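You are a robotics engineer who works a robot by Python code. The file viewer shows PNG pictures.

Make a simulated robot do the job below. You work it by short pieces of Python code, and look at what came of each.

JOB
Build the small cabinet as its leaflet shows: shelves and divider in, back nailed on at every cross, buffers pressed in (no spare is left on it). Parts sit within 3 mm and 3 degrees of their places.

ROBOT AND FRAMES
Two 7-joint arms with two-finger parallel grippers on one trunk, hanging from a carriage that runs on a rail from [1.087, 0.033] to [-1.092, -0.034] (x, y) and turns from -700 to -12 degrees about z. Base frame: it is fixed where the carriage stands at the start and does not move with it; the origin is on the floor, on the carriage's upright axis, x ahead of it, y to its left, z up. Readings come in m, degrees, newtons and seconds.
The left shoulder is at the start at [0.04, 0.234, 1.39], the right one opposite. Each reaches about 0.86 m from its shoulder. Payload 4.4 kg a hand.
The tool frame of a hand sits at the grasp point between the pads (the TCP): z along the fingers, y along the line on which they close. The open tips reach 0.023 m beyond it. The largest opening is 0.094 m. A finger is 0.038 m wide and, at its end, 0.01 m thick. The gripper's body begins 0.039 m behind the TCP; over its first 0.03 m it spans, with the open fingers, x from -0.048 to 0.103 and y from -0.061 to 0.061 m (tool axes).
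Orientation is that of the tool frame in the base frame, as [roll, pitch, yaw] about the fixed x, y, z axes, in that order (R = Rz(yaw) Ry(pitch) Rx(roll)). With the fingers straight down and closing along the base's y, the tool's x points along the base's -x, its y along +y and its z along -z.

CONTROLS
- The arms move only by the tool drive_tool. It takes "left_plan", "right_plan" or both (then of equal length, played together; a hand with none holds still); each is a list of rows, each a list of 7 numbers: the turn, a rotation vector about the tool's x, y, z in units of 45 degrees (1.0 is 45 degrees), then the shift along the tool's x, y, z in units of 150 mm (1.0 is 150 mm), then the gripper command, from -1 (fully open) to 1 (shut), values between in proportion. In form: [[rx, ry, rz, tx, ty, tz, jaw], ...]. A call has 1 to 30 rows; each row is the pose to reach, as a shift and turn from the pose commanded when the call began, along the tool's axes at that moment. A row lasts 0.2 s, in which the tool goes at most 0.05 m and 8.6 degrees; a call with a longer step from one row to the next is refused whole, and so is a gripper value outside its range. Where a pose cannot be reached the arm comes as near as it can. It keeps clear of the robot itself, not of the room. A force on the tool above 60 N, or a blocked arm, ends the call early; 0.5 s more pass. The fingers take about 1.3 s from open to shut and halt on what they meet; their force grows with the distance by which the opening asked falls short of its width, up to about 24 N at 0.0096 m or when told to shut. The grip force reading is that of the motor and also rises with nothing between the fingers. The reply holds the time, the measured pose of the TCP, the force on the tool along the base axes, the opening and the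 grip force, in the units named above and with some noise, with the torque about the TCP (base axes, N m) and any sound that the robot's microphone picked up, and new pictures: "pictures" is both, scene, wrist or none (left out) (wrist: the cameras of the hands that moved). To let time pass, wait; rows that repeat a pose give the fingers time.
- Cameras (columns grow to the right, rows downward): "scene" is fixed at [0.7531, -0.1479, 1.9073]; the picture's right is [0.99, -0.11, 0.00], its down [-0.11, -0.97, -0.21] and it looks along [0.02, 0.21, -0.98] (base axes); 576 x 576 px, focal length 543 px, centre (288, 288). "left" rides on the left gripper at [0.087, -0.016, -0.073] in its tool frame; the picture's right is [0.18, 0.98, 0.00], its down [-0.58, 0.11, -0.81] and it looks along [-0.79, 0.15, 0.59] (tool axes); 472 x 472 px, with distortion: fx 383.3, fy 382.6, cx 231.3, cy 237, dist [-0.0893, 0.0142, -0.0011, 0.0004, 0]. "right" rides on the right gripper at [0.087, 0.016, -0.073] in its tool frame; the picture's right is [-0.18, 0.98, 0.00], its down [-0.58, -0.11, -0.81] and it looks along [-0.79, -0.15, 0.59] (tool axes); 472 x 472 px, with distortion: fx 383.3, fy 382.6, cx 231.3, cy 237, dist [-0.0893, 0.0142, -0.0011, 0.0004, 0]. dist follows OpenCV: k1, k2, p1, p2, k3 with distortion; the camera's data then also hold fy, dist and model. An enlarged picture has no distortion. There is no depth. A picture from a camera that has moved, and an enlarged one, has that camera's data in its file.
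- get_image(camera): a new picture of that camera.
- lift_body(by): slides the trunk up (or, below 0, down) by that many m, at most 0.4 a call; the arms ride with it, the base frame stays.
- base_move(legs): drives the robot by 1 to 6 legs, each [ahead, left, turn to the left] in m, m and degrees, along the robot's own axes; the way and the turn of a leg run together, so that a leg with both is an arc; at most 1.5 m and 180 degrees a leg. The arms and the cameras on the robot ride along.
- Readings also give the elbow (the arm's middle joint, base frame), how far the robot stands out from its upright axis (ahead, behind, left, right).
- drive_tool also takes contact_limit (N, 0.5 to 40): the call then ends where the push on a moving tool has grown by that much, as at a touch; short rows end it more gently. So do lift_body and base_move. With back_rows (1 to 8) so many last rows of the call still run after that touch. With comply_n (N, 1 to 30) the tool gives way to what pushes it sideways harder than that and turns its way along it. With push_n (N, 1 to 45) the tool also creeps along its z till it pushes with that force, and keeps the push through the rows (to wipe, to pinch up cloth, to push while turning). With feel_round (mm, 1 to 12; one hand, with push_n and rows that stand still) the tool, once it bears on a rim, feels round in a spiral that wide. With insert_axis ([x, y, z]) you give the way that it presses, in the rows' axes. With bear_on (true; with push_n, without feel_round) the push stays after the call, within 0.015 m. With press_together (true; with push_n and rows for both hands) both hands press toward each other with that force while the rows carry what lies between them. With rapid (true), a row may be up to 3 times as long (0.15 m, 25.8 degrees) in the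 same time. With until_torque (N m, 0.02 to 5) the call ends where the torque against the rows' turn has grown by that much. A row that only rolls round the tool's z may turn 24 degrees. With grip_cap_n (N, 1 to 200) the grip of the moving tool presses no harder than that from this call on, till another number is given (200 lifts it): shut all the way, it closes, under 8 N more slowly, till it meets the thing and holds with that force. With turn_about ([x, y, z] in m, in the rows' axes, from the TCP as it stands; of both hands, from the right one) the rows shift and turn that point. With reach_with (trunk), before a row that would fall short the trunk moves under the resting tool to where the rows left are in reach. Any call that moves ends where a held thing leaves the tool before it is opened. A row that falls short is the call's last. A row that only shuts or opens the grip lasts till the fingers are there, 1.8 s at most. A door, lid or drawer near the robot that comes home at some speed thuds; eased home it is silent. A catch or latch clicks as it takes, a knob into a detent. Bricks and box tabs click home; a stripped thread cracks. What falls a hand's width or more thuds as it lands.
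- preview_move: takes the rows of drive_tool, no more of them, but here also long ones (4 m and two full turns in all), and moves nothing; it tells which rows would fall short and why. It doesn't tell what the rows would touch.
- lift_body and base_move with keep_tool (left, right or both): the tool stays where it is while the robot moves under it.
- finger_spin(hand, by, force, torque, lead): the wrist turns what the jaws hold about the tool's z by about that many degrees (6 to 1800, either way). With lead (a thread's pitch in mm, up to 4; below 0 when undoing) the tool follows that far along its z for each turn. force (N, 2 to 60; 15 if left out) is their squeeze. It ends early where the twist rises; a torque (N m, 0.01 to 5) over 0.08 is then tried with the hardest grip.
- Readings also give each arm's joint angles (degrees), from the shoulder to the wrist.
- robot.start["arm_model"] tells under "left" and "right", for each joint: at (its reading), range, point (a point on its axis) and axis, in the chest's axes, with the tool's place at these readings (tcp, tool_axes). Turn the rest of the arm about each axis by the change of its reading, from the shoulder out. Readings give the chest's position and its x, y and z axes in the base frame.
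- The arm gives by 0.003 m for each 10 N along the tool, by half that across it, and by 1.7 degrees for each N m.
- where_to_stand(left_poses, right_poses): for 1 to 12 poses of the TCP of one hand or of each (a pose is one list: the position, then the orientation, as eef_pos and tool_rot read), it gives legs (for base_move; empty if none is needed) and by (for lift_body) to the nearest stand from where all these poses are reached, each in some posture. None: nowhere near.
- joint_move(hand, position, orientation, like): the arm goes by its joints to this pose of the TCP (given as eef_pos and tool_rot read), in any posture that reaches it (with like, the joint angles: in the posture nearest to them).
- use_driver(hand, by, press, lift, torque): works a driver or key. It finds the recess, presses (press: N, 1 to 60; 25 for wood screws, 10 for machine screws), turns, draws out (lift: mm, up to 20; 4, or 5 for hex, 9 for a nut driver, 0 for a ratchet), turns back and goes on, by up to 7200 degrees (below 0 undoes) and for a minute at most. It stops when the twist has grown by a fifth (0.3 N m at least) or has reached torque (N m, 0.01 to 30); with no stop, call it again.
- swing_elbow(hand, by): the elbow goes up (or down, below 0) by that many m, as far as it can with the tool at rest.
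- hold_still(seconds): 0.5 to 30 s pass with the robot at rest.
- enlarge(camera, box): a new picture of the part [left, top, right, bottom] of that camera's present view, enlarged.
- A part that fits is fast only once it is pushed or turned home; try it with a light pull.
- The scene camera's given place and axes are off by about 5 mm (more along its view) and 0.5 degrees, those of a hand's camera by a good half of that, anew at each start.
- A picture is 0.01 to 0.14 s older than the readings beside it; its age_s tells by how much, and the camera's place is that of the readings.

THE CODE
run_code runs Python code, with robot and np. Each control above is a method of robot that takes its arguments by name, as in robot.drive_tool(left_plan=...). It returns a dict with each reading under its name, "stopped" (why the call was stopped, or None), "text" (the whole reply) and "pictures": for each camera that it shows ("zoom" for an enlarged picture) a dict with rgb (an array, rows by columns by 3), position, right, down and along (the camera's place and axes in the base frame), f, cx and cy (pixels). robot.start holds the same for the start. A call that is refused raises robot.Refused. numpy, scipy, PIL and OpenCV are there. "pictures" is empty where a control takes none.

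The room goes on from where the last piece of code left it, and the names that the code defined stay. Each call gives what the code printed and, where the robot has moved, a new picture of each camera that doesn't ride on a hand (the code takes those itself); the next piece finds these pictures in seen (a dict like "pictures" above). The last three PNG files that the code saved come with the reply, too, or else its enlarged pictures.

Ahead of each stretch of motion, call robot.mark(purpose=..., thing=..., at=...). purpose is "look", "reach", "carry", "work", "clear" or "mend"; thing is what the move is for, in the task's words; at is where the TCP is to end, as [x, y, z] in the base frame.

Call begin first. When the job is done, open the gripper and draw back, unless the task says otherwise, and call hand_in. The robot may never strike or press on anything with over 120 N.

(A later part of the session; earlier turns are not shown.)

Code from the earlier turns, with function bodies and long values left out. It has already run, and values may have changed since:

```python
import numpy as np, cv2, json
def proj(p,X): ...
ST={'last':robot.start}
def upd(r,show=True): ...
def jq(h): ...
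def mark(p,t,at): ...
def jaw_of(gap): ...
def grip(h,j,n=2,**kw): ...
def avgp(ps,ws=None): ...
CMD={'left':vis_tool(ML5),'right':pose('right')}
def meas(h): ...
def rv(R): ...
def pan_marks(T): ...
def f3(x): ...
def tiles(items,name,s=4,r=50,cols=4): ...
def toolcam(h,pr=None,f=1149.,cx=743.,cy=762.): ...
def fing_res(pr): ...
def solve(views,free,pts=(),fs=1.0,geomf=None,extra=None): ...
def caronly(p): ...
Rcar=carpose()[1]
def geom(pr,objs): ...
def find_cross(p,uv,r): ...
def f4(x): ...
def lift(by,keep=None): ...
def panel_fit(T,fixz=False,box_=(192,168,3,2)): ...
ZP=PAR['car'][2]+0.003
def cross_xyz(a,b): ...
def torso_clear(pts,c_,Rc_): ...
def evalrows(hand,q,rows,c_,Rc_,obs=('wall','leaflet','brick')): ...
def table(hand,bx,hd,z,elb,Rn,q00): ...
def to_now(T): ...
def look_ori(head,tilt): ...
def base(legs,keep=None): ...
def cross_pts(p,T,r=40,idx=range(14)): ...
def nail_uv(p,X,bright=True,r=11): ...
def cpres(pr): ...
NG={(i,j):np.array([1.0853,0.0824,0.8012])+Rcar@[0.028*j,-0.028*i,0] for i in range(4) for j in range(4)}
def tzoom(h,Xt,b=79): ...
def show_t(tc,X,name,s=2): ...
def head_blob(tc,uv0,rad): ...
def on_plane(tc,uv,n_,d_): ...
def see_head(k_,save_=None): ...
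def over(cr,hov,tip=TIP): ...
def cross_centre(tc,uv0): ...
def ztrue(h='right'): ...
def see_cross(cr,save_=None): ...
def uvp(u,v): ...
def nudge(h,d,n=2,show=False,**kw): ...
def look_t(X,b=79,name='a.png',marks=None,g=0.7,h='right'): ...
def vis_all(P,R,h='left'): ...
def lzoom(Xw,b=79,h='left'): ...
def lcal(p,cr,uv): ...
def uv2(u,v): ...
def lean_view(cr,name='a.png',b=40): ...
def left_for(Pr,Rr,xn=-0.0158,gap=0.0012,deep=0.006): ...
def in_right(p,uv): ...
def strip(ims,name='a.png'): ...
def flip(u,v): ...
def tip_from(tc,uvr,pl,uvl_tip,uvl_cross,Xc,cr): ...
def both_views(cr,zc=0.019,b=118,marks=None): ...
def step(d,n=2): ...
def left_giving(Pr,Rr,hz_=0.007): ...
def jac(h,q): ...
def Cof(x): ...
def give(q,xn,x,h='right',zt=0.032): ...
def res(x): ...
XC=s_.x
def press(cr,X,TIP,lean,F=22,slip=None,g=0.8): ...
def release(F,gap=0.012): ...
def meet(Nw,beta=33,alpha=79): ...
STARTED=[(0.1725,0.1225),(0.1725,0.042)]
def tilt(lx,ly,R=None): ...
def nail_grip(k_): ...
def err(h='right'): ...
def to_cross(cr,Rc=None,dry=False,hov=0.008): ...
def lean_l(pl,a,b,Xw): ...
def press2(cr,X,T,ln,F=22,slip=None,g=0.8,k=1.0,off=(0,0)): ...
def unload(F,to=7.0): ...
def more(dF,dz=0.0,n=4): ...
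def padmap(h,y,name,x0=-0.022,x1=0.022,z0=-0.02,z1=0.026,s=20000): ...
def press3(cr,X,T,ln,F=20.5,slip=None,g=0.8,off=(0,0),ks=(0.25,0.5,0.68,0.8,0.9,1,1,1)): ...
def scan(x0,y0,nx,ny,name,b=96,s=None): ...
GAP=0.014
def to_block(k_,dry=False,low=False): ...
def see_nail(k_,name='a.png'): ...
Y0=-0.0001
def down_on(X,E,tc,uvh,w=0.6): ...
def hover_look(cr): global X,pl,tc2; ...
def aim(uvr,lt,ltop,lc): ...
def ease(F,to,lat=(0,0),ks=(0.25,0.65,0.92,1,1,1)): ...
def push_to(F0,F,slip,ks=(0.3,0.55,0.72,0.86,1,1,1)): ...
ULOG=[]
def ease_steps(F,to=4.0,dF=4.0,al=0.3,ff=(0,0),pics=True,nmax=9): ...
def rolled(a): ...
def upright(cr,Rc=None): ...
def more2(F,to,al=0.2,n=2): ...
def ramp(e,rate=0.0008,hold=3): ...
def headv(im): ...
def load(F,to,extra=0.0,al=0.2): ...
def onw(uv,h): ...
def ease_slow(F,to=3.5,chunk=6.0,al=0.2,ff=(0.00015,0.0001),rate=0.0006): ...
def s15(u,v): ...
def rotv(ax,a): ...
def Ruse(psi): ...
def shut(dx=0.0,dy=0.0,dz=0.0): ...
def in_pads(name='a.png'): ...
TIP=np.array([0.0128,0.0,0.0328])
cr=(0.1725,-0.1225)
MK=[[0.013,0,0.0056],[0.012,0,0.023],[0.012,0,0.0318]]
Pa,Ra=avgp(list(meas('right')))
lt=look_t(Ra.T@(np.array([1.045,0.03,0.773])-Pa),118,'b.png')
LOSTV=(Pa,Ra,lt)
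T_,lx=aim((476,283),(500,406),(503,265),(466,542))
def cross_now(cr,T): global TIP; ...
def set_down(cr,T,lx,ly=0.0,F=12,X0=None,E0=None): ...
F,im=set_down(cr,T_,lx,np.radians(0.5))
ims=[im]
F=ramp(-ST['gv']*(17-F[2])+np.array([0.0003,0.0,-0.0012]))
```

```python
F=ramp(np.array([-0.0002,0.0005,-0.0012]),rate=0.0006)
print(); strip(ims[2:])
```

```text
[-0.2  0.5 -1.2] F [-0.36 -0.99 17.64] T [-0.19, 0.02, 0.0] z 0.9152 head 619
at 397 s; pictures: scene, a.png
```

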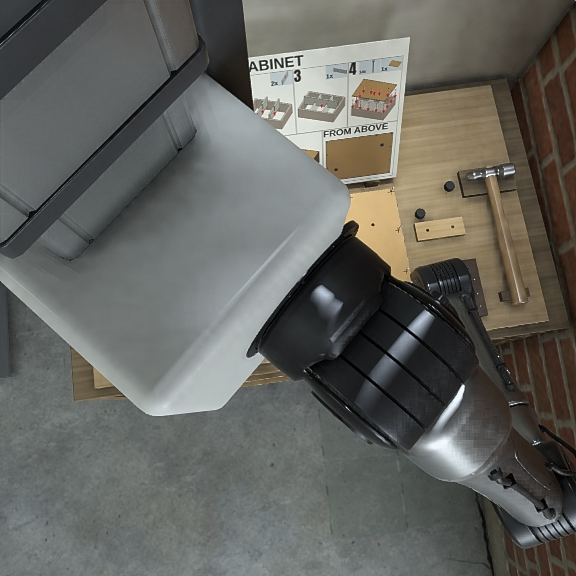

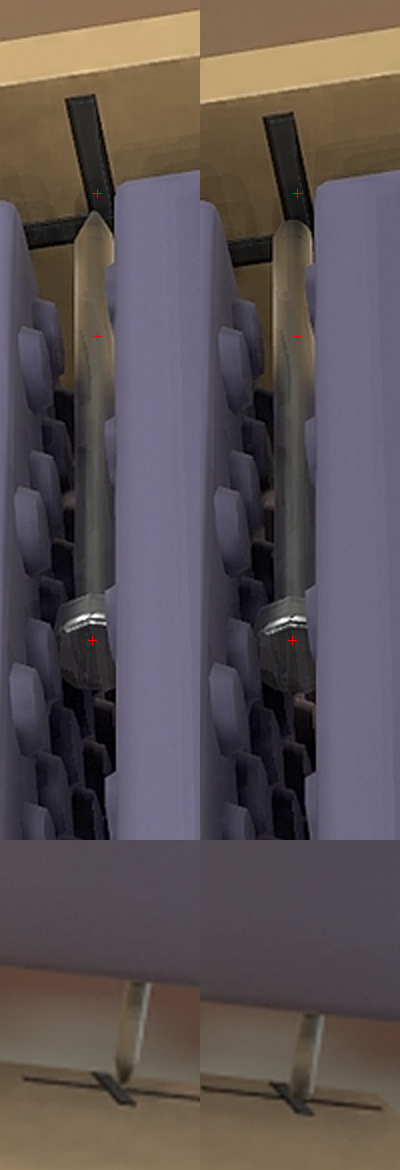

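```python
LEAN=np.array([-0.01,-0.045])
def side(F): return F[:2]-LEAN*F[2]
def load(F,to,extra=0.0,al=0.2,rate=0.0008):
    return ramp(-ST['gv']*(to-F[2])+np.r_[al*side(F)*0.001-LEAN*extra,-extra],rate=rate)
h0=headv(ims[-1])
for to in (25,32,39,46):
    F=load(F,to,0.00045)
    if headv(ims[-1])>h0+8 or np.hypot(*side(F))>1.6: break
strip(ims[3:])
```

```text
[-0.75 -0.57 -3.1 ] F [-0.43 -1.28 25.92] T [-0.35, 0.01, -0.02] z 0.9152 head 623 
[-0.62 -0.46 -2.64] F [ 0.46 -0.05 30.07] T [-0.37, 0.01, -0.07] z 0.9134 head 626 
[-0.72 -0.39 -3.67] F [ 0.12 -0.77 36.22] T [-0.45, -0.07, 0.03] z 0.913 head 626 
[-0.86 -0.54 -3.97] F [ 0.49 -0.67 38.45] T [-0.45, -0.03, 0.05] z 0.909 head 631
at 404 s; pictures: scene, a.png
```

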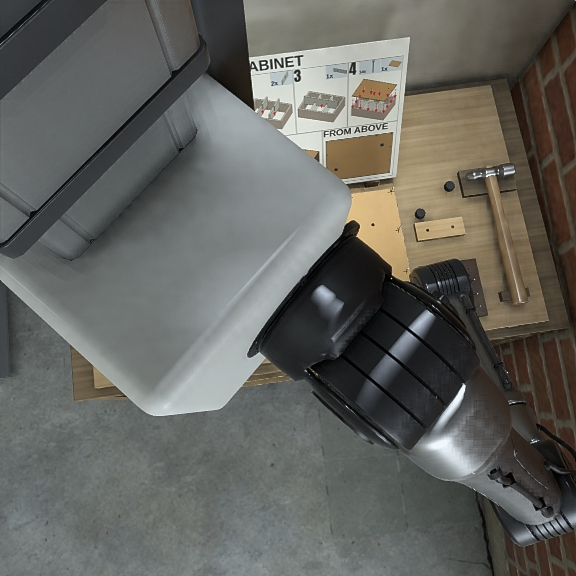

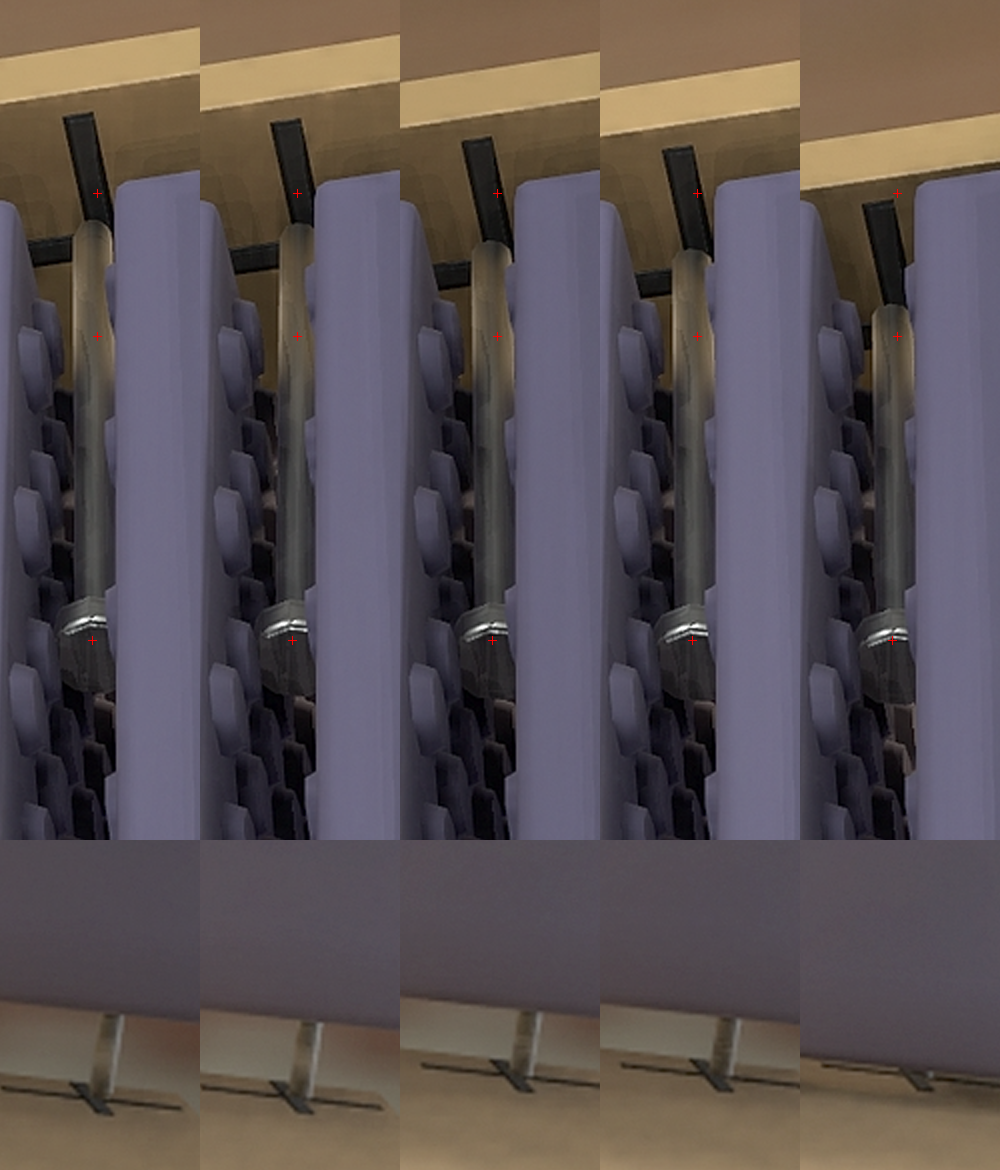

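```python
def ease_slow(F,to=3.5,chunk=6.0,al=0.2,first=4.0,rate=0.0006,tol=0.65):
    h0=headv(ims[-1]); mark('clear','nail',CMD['right'][0]+[0,0,0.04])
    for i in range(9):
        d=min(chunk if i else first,F[2]-to)
        if d<1.5 and np.hypot(*side(F))<tol: break
        if d<1.0: d=0
        F=ramp(ST['gv']*d+np.r_[al*side(F)*0.001,0],rate=rate)
        if headv(ims[-1])>h0+14: print('POPPED'); break
    return F
n0=len(ims); F=ease_slow(F,to=5,chunk=12,first=10,rate=0.0012,tol=1.5); strip(ims[n0-1:])
```

```text
[1.15 0.96 3.6 ] F [ 0.33 -1.01 28.38] T [-0.39, 0.0, -0.05] z 0.9087 head 628 
[1.3  0.95 4.32] F [ 1.99 -1.32 17.51] T [-0.18, -0.07, 0.01] z 0.9087 head 632 
[1.61 0.79 4.32] F [ 1.11 -1.2   4.79] T [-0.08, -0.01, 0.03] z 0.9088 head 630 
[ 0.23 -0.2   0.  ] F [-0.25 -1.43  5.36] T [-0.08, -0.02, 0.03] z 0.9089 head 630
at 409 s; pictures: scene, a.png
```

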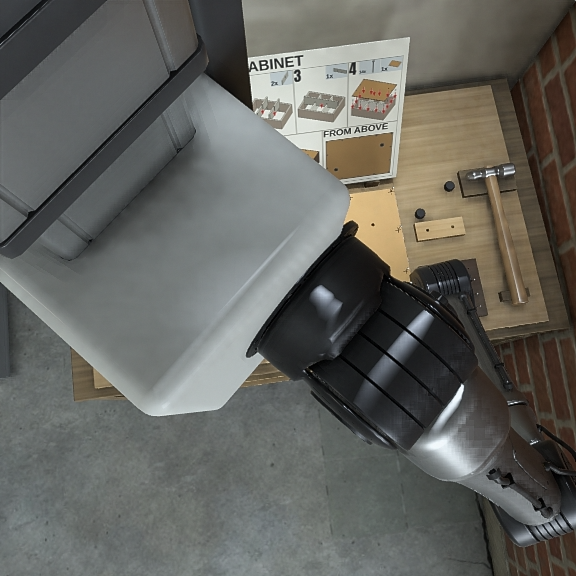

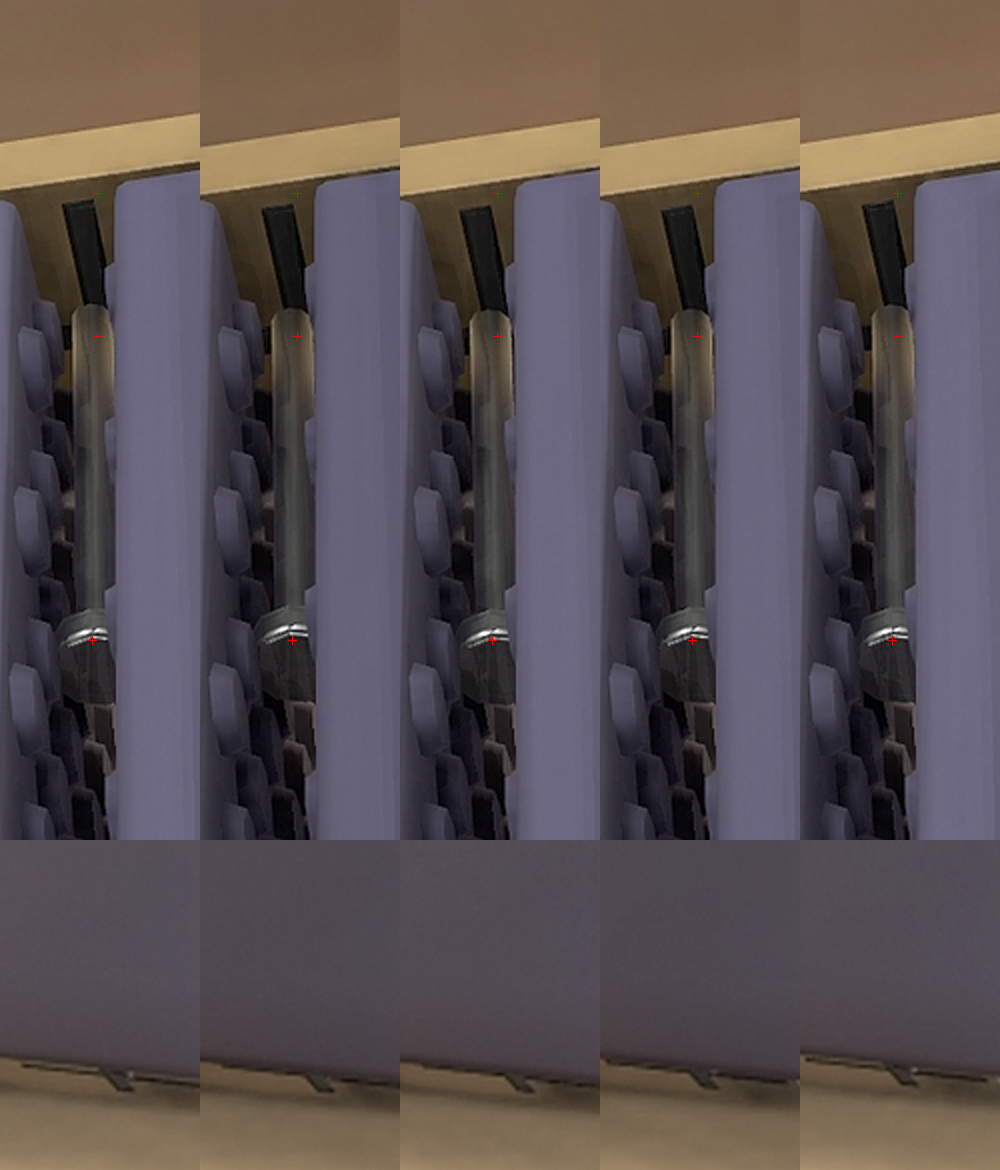

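```python
r=grip('right',jaw_of(GAP),1,pictures='none')
ims=[ims[-1],both_views(cr,marks=MK)]; strip(ims); STARTED.append(cr)
```

```text
t=410.3 stopped=None base=[0.6417, 0.0219, 42.7] chest_z=1.4902
 right: p=[1.0129, 0.0025, 0.9092] rot=[-180.0, -0.1, -88.1] F=[0.4, -0.9, -0.1] T=[0.0, -0.01, 0.0] gap=0.0143 grip=0.0 q=[5.5, 47.6, -59.1, 105.2, 29.9, -67.4, 5.5] elb=[1.0343, -0.2888, 1.2231]
 extra: {'left_mean force': [0.03, -0.17, -0.05], 'right_mean force': [0.11, -0.43, -0.48], "right joints allow a turn about the tool's z of": [230.0, -230.0]}
at 410 s; pictures: scene, a.png
```

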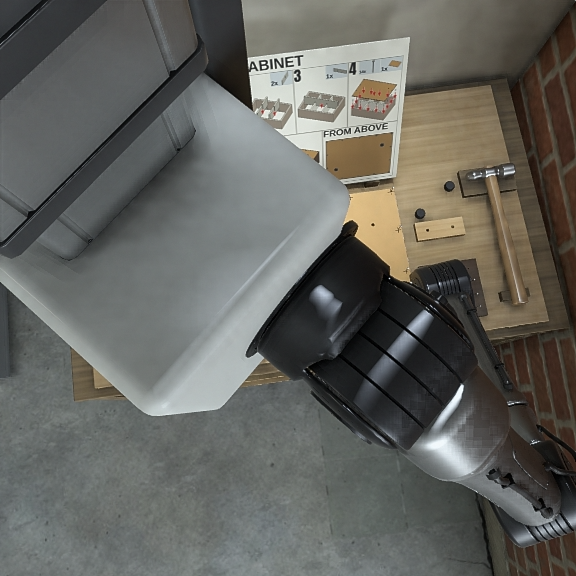

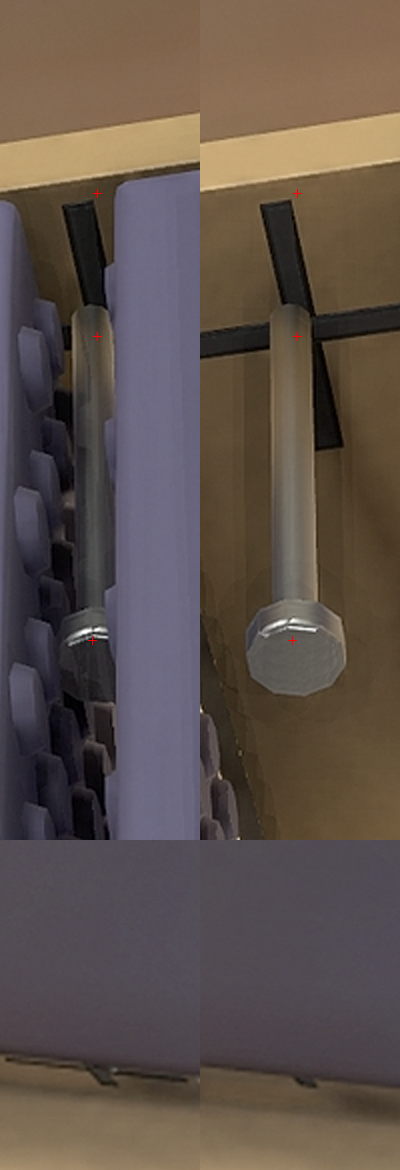

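```python
Pa,Ra,lt=LOSTV
LH=Pa+Ra@on_plane(lt,uv2(495,703),Ra[2],0.7715+0.00175-Pa[2]); LT=Pa+Ra@on_plane(lt,uv2(258,497),Ra[2],0.7715+0.0005-Pa[2])
CC=np.array([0.8377,0.1108,0]); print('head',LH,Rcar.T@(LH-CC),'tip',LT,Rcar.T@(LT-CC),np.linalg.norm(LH-LT))
NX=0.0130; HZ=0.0078
k=(1,1); r=to_block(k)
X,E,tc=see_nail(k)
```

```text
head [1.05   0.0538 0.7732] [ 0.2104 -0.0637  0.7732] tip [1.0651 0.0338 0.772 ] [ 0.2248 -0.0842  0.772 ] 0.02509181282953281
sim 12 rows q [ 18.  35. -58.  72.  40. -59. -13.] elb [ 1.041 -0.187  1.188] err 0.0 0.0 margin 32.0 j 4 {'carcass': (0.044, 'body')}
at block [1.1154, 0.0674, 0.8343] None
err [ 1.  -0.7  1.3] head in tool [11.   1.2 32.8] expected [12.   0.7 32.8] dia 3.34
at 413 s; pictures: scene, a.png
```

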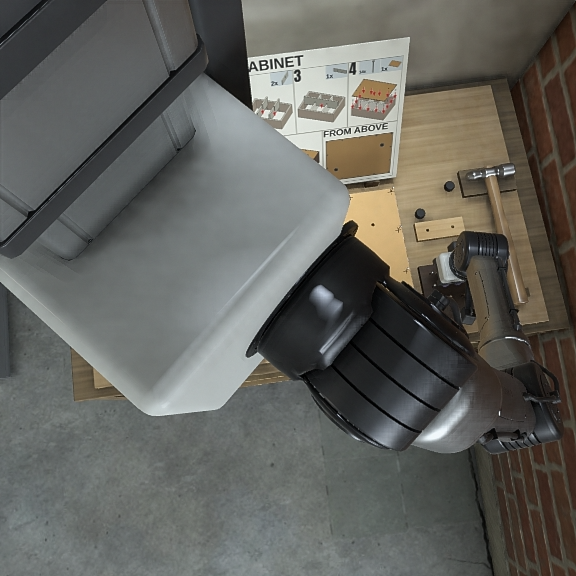

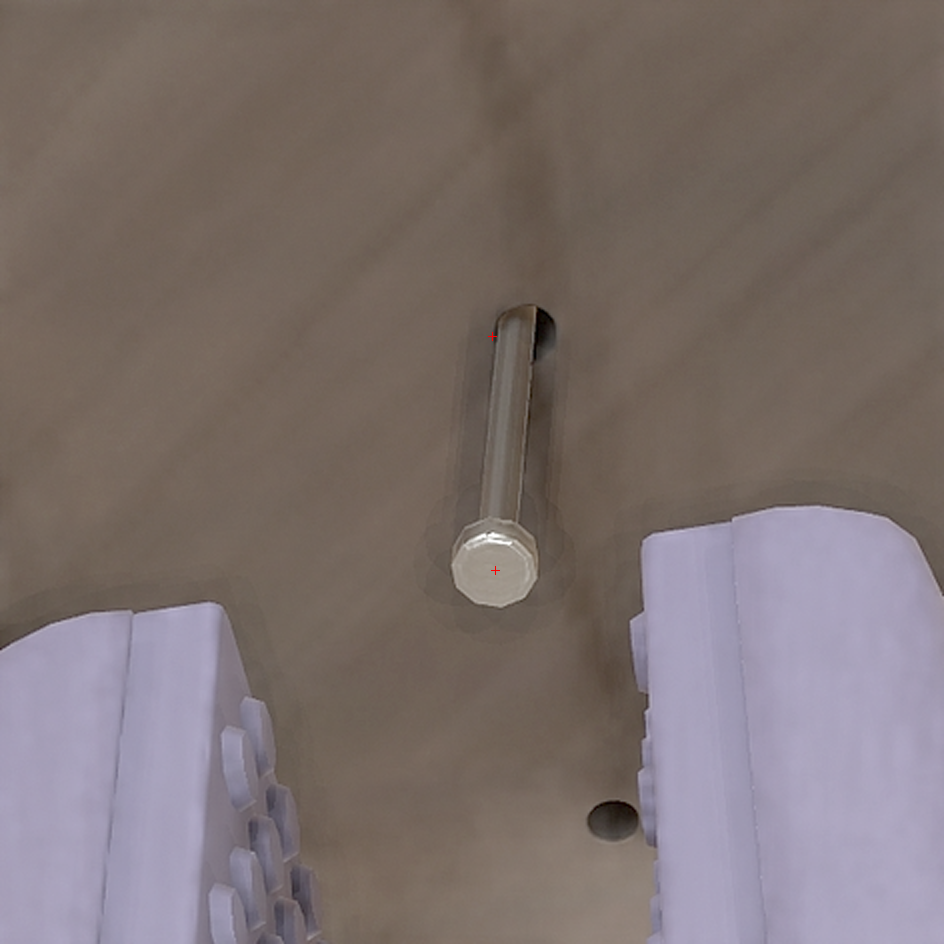

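```python
import inspect
import linecache
r=down_on(X,E,tc,(525,333))
HM=[[NX,Y0,0.0056],[NX,Y0,HZ],[NX,Y0,HZ+0.0167]]
tc=look_t([0.013,0,0.015],100,'a.png',marks=HM)
```

```text
hole [10.9  2.6 49.5] lean x,y (deg) [-0.3  3.2]
down [-1.4  2.3 25.5] [1.1118, 0.0688, 0.8101] [-0.5, -0.7, -0.3] None err [ 0.6 -0.2 -0.3]
at 415 s; pictures: scene, a.png
```

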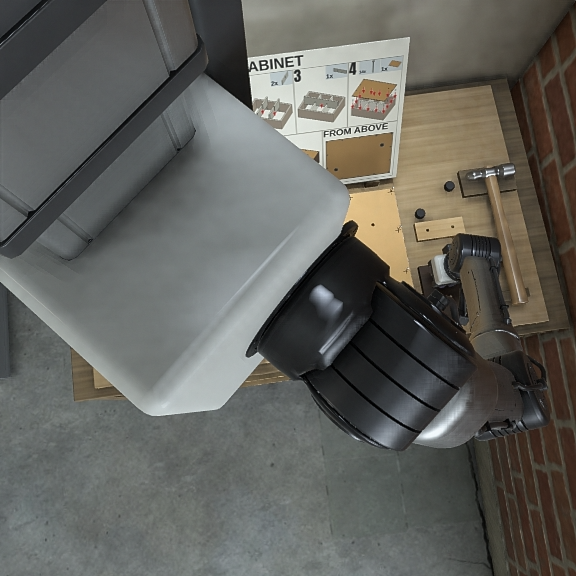

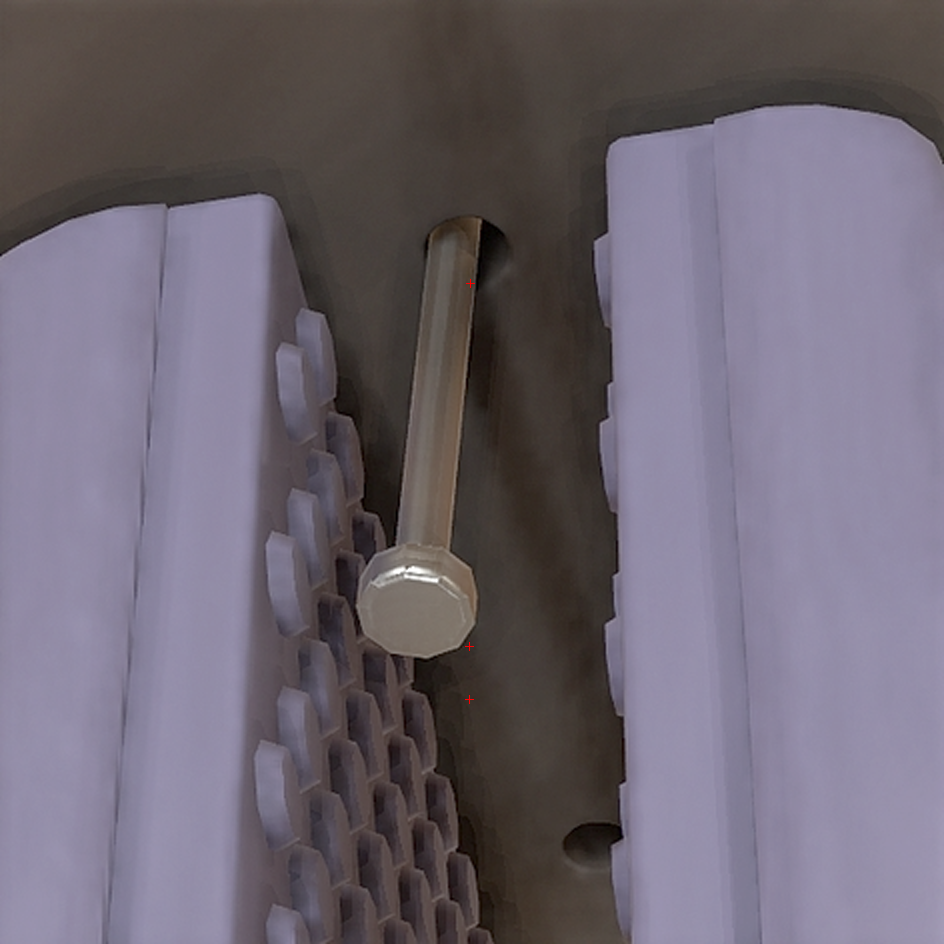

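```python
def nail_at(tc,uvh,uvo):
    Pa,Ra=avgp(list(meas('right'))); zt=(Ra.T@(NG[k]-Pa))[2]
    for z in (zt,0.0078,0.0085):
        a=on_plane(tc,uv2(*uvh),np.array([0,0,1.]),z); b=on_plane(tc,uv2(*uvo),np.array([0,0,1.]),z+0.0167)
        print('z',round(z*1000,1),'head',(a*1000).round(1),'hole',(b*1000).round(1))
nail_at(tc,(416,617),(468,246))
```

```text
z 8.5 head [13.7 -1.6  8.5] hole [13.9 -0.  25.2]
z 7.8 head [14.4 -1.4  7.8] hole [14.4  0.1 24.5]
z 8.5 head [13.8 -1.5  8.5] hole [13.9  0.  25.2]
at 415 s; pictures: none, as the robot has not moved
```

```python
r=shut(1.0,0.0); tc=in_pads()
```

```text
shut 0.0022 23.8 [-0.2, 0.0, -0.4]
at 416 s; pictures: scene, a.png
```

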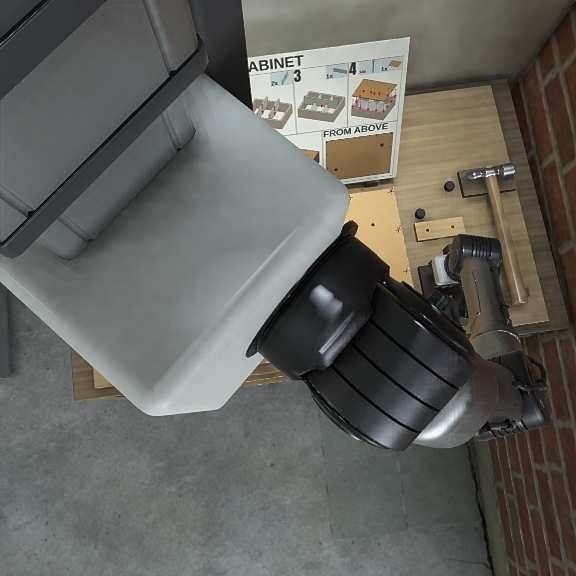

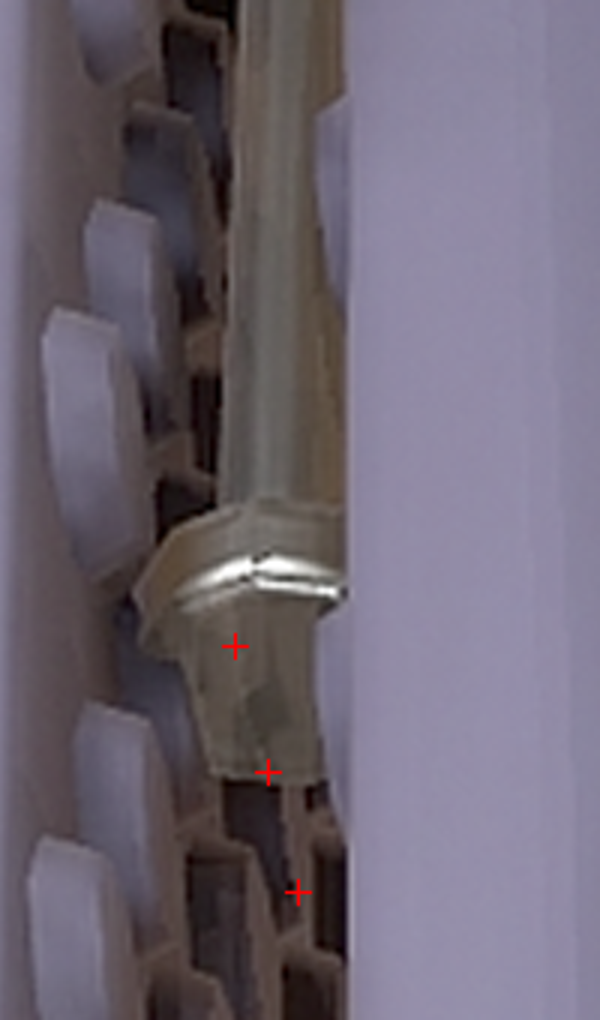

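```python
TIP=np.array([0.0128,0.0,0.0335]); cr=(0.09,-0.1225)
r=to_cross(cr,hov=0.007)
hover_look(cr)
```

```text
sim 14 rows q [  0.  45. -62. 114.  21. -74.  14.] elb [ 1.005 -0.292  1.205] err 0.0 0.0 margin 25.0 j 4 {'carcass': (0.041, 'body')}
t=418.9 stopped=None base=[0.6417, 0.0219, 42.7] chest_z=1.49
 right: p=[0.9296, 0.0042, 0.9245] rot=[179.9, 0.0, -88.0] F=[-1.0, 0.7, 0.4] T=[-0.03, -0.01, 0.0] gap=0.0022 grip=24.2 q=[0.4, 44.5, -62.1, 113.9, 20.4, -74.0, 14.3] elb=[1.0059, -0.2935, 1.2078]
 extra: {"right joints allow a turn about the tool's z of": [210.0, -240.0]}
err [-0.9  1.7  0.9]
cross in tool [14.3  0.  39.8] expected [12.8  0.  39.8] score 0.83
at 419 s; pictures: scene, b.png, a.png
```

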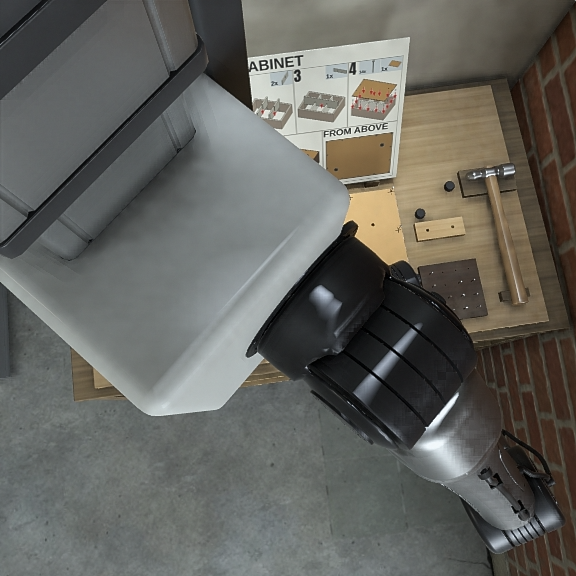

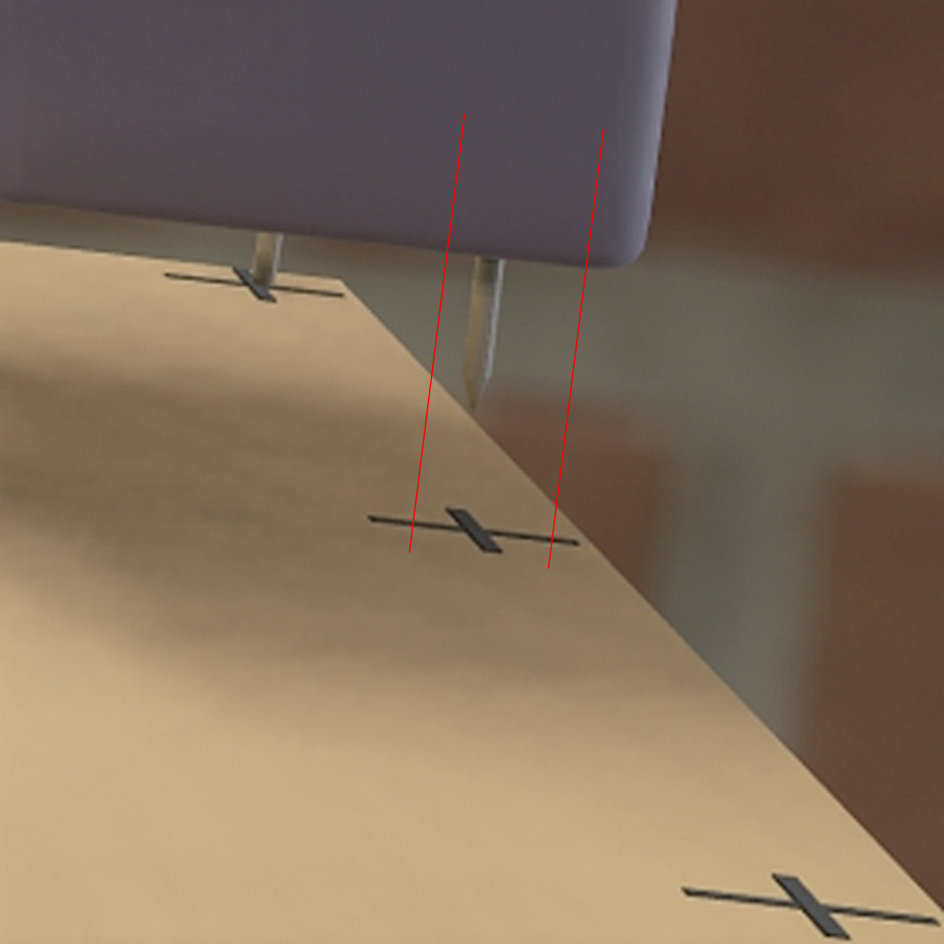

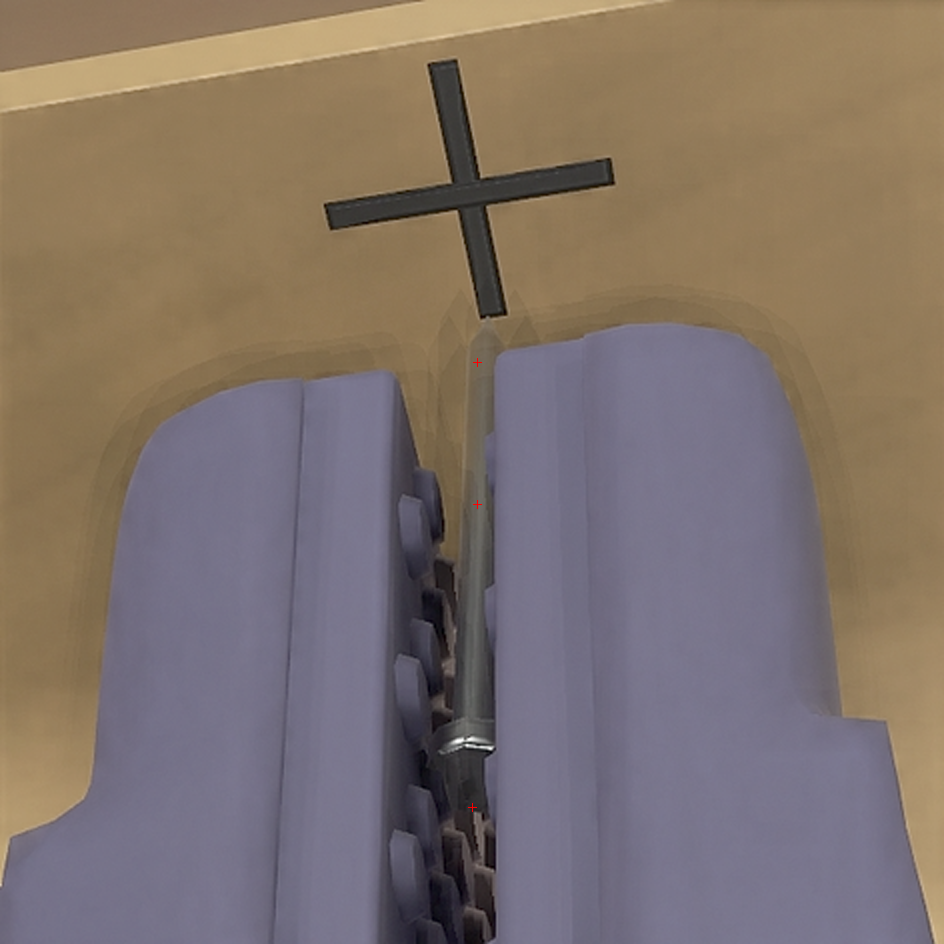

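```python
T_,lx=aim((488,316),(471,411),(488,260),(474,530))
F,im=set_down(cr,T_,lx,np.radians(0.7)); ims=[im]; strip(ims)
```

```text
tip [13.22  0.65 32.79] cross [14.29  0.04 39.8 ] lean 0.7
near: cross-tip [1.  0.3 3.3] err [-1.1  0.8 -0.4] 0.81 [0.1, -0.2, -0.1]
down F [-0.52  1.6  11.06] gv [0.05 0.07 0.35] head 573
at 422 s; pictures: scene, a.png
```

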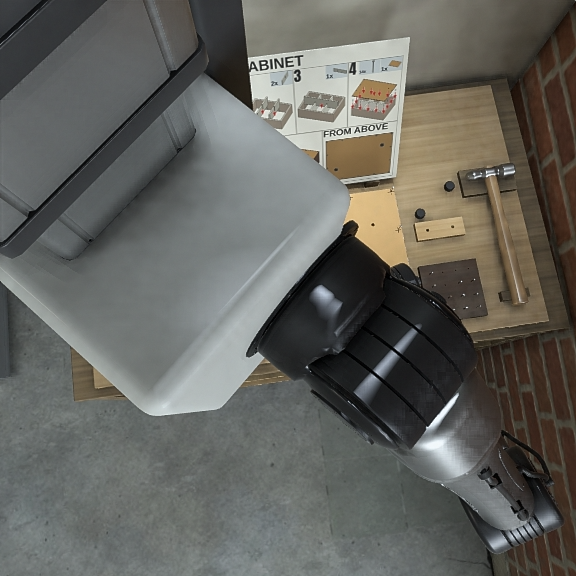

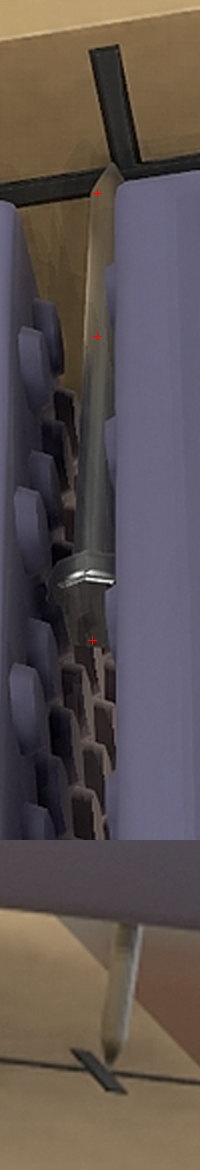

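```python
F=ramp(-ST['gv']*(17-F[2])+np.array([-0.0001,0.0003,-0.0013])); strip(ims)
```

```text
[-0.42 -0.11 -3.35] F [-0.02 -0.07 15.79] T [-0.17, -0.01, 0.03] z 0.9145 head 602
at 423 s; pictures: scene, a.png
```

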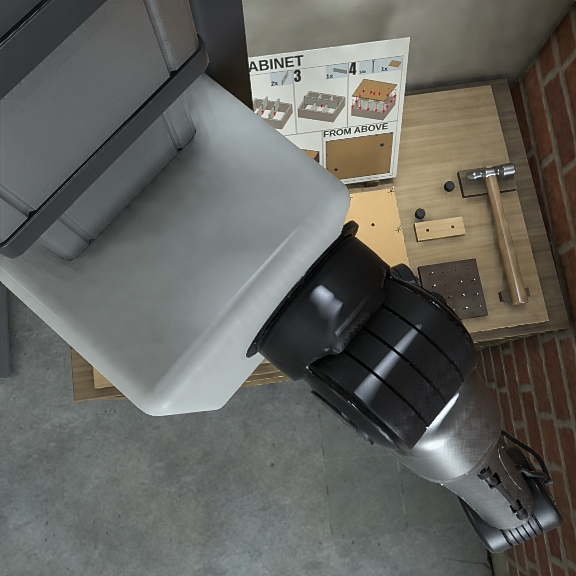

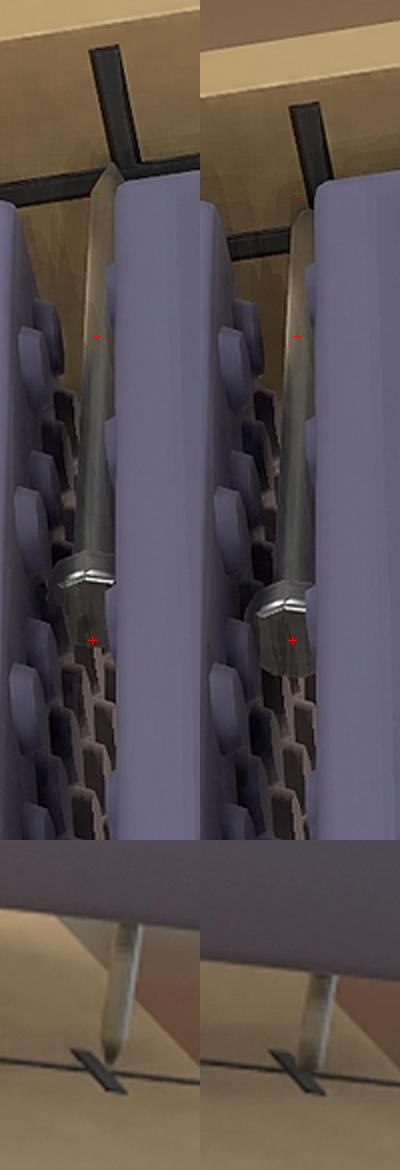

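```python
LEAN=np.array([-0.005,-0.01])
h0=headv(ims[-1])
for to in (26,34,40,46):
    F=load(F,to,0.0005)
    if headv(ims[-1])>h0+12 or np.hypot(*side(F))>1.6 or ST['last']['right_eef_pos'][2]<0.9108: break
strip(ims[1:])
```

```text
[-0.54 -0.68 -4.03] F [-1.37 -2.09 16.2 ] T [-0.22, 0.0, 0.0] z 0.9126 head 698
at 425 s; pictures: scene, a.png
```

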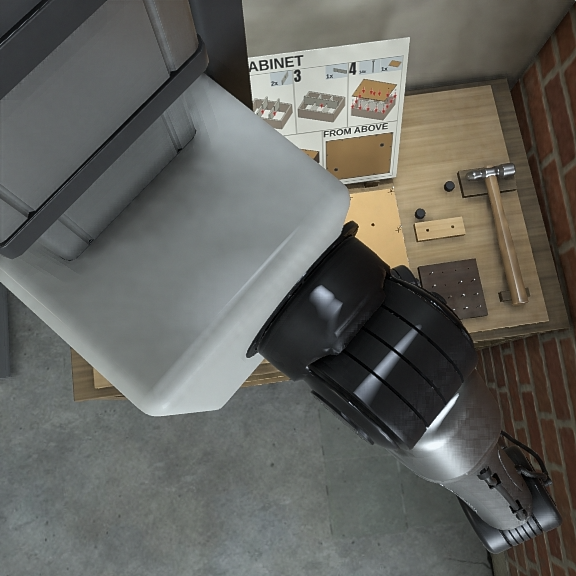

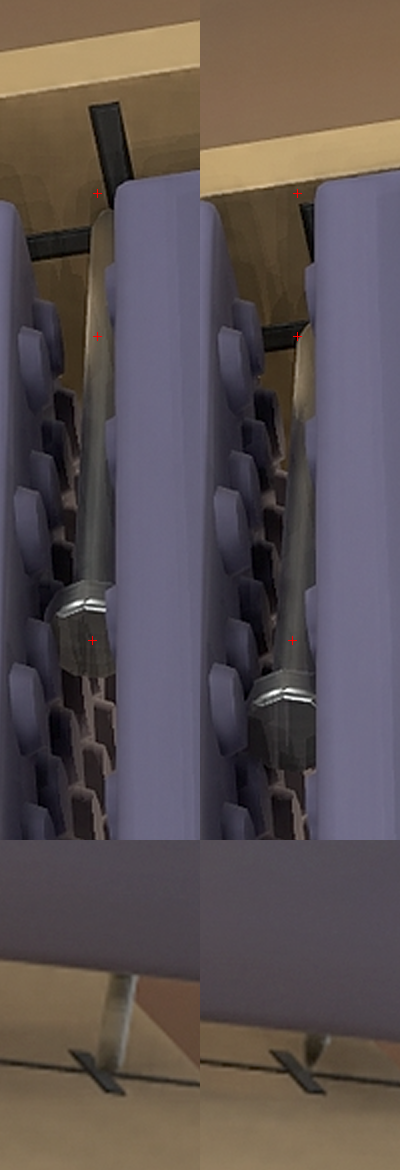

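```python
pl=lean_view(cr,'b.png',b=30); tc2=look_t([0.012,0,0.016],118,'a.png',marks=MK)
print(ULOG[-12:])
```

```text
[((0.1725, -0.1225), array([-0.0001, -0.0003, -0.0027]), array([-0.32, -0.6 , 15.7 ]), [-0.18, 0.0, -0.02]), ((0.1725, -0.1225), array([-0.0002,  0.0005, -0.0012]), array([-0.36, -0.99, 17.64]), [-0.19, 0.02, 0.0]), ((0.1725, -0.1225), array([-0.0008, -0.0006, -0.0031]), array([-0.43, -1.28, 25.92]), [-0.35, 0.01, -0.02]), ((0.1725, -0.1225), array([-0.0006, -0.0005, -0.0026]), array([ 0.46, -0.05, 30.07]), [-0.37, 0.01, -0.07]), ((0.1725, -0.1225), array([-0.0007, -0.0004, -0.0037]), array([ 0.12, -0.77, 36.22]), [-0.45, -0.07, 0.03]), ((0.1725, -0.1225), array([-0.0009, -0.0005, -0.004 ]), array([ 0.49, -0.67, 38.45]), [-0.45, -0.03, 0.05]), ((0.1725, -0.1225), array([0.0012, 0.001 , 0.0036]), array([ 0.33, -1.01, 28.38]), [-0.39, 0.0, -0.05]), ((0.1725, -0.1225), array([0.0013, 0.001 , 0.0043]), array([ 1.99, -1.32, 17.51]), [-0.18, -0.07, 0.01]), ((0.1725, -0.1225), array([0.0016, 0.0008, 0.0043]), array([ 1.11, -1.2 ,  4.79]), [-0.08, -0.01, 0.03]), ((0.1725, -0.1225), array([ 0.0002, -0.0002,  0.    ]), array([-0.25, -1.43,  5.36]), [-0.08, -0.02, 0.03]), ((0.09, -0.1225), array([-0.0004, -0.0001, -0.0034]), array([-0.02, -0.07, 15.79]), [-0.17, -0.01, 0.03]), ((0.09, -0.1225), array([-0.0005, -0.0007, -0.004 ]), array([-1.37, -2.09, 16.2 ]), [-0.22, 0.0, 0.0])]
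at 425 s; pictures: b.png, a.png
```

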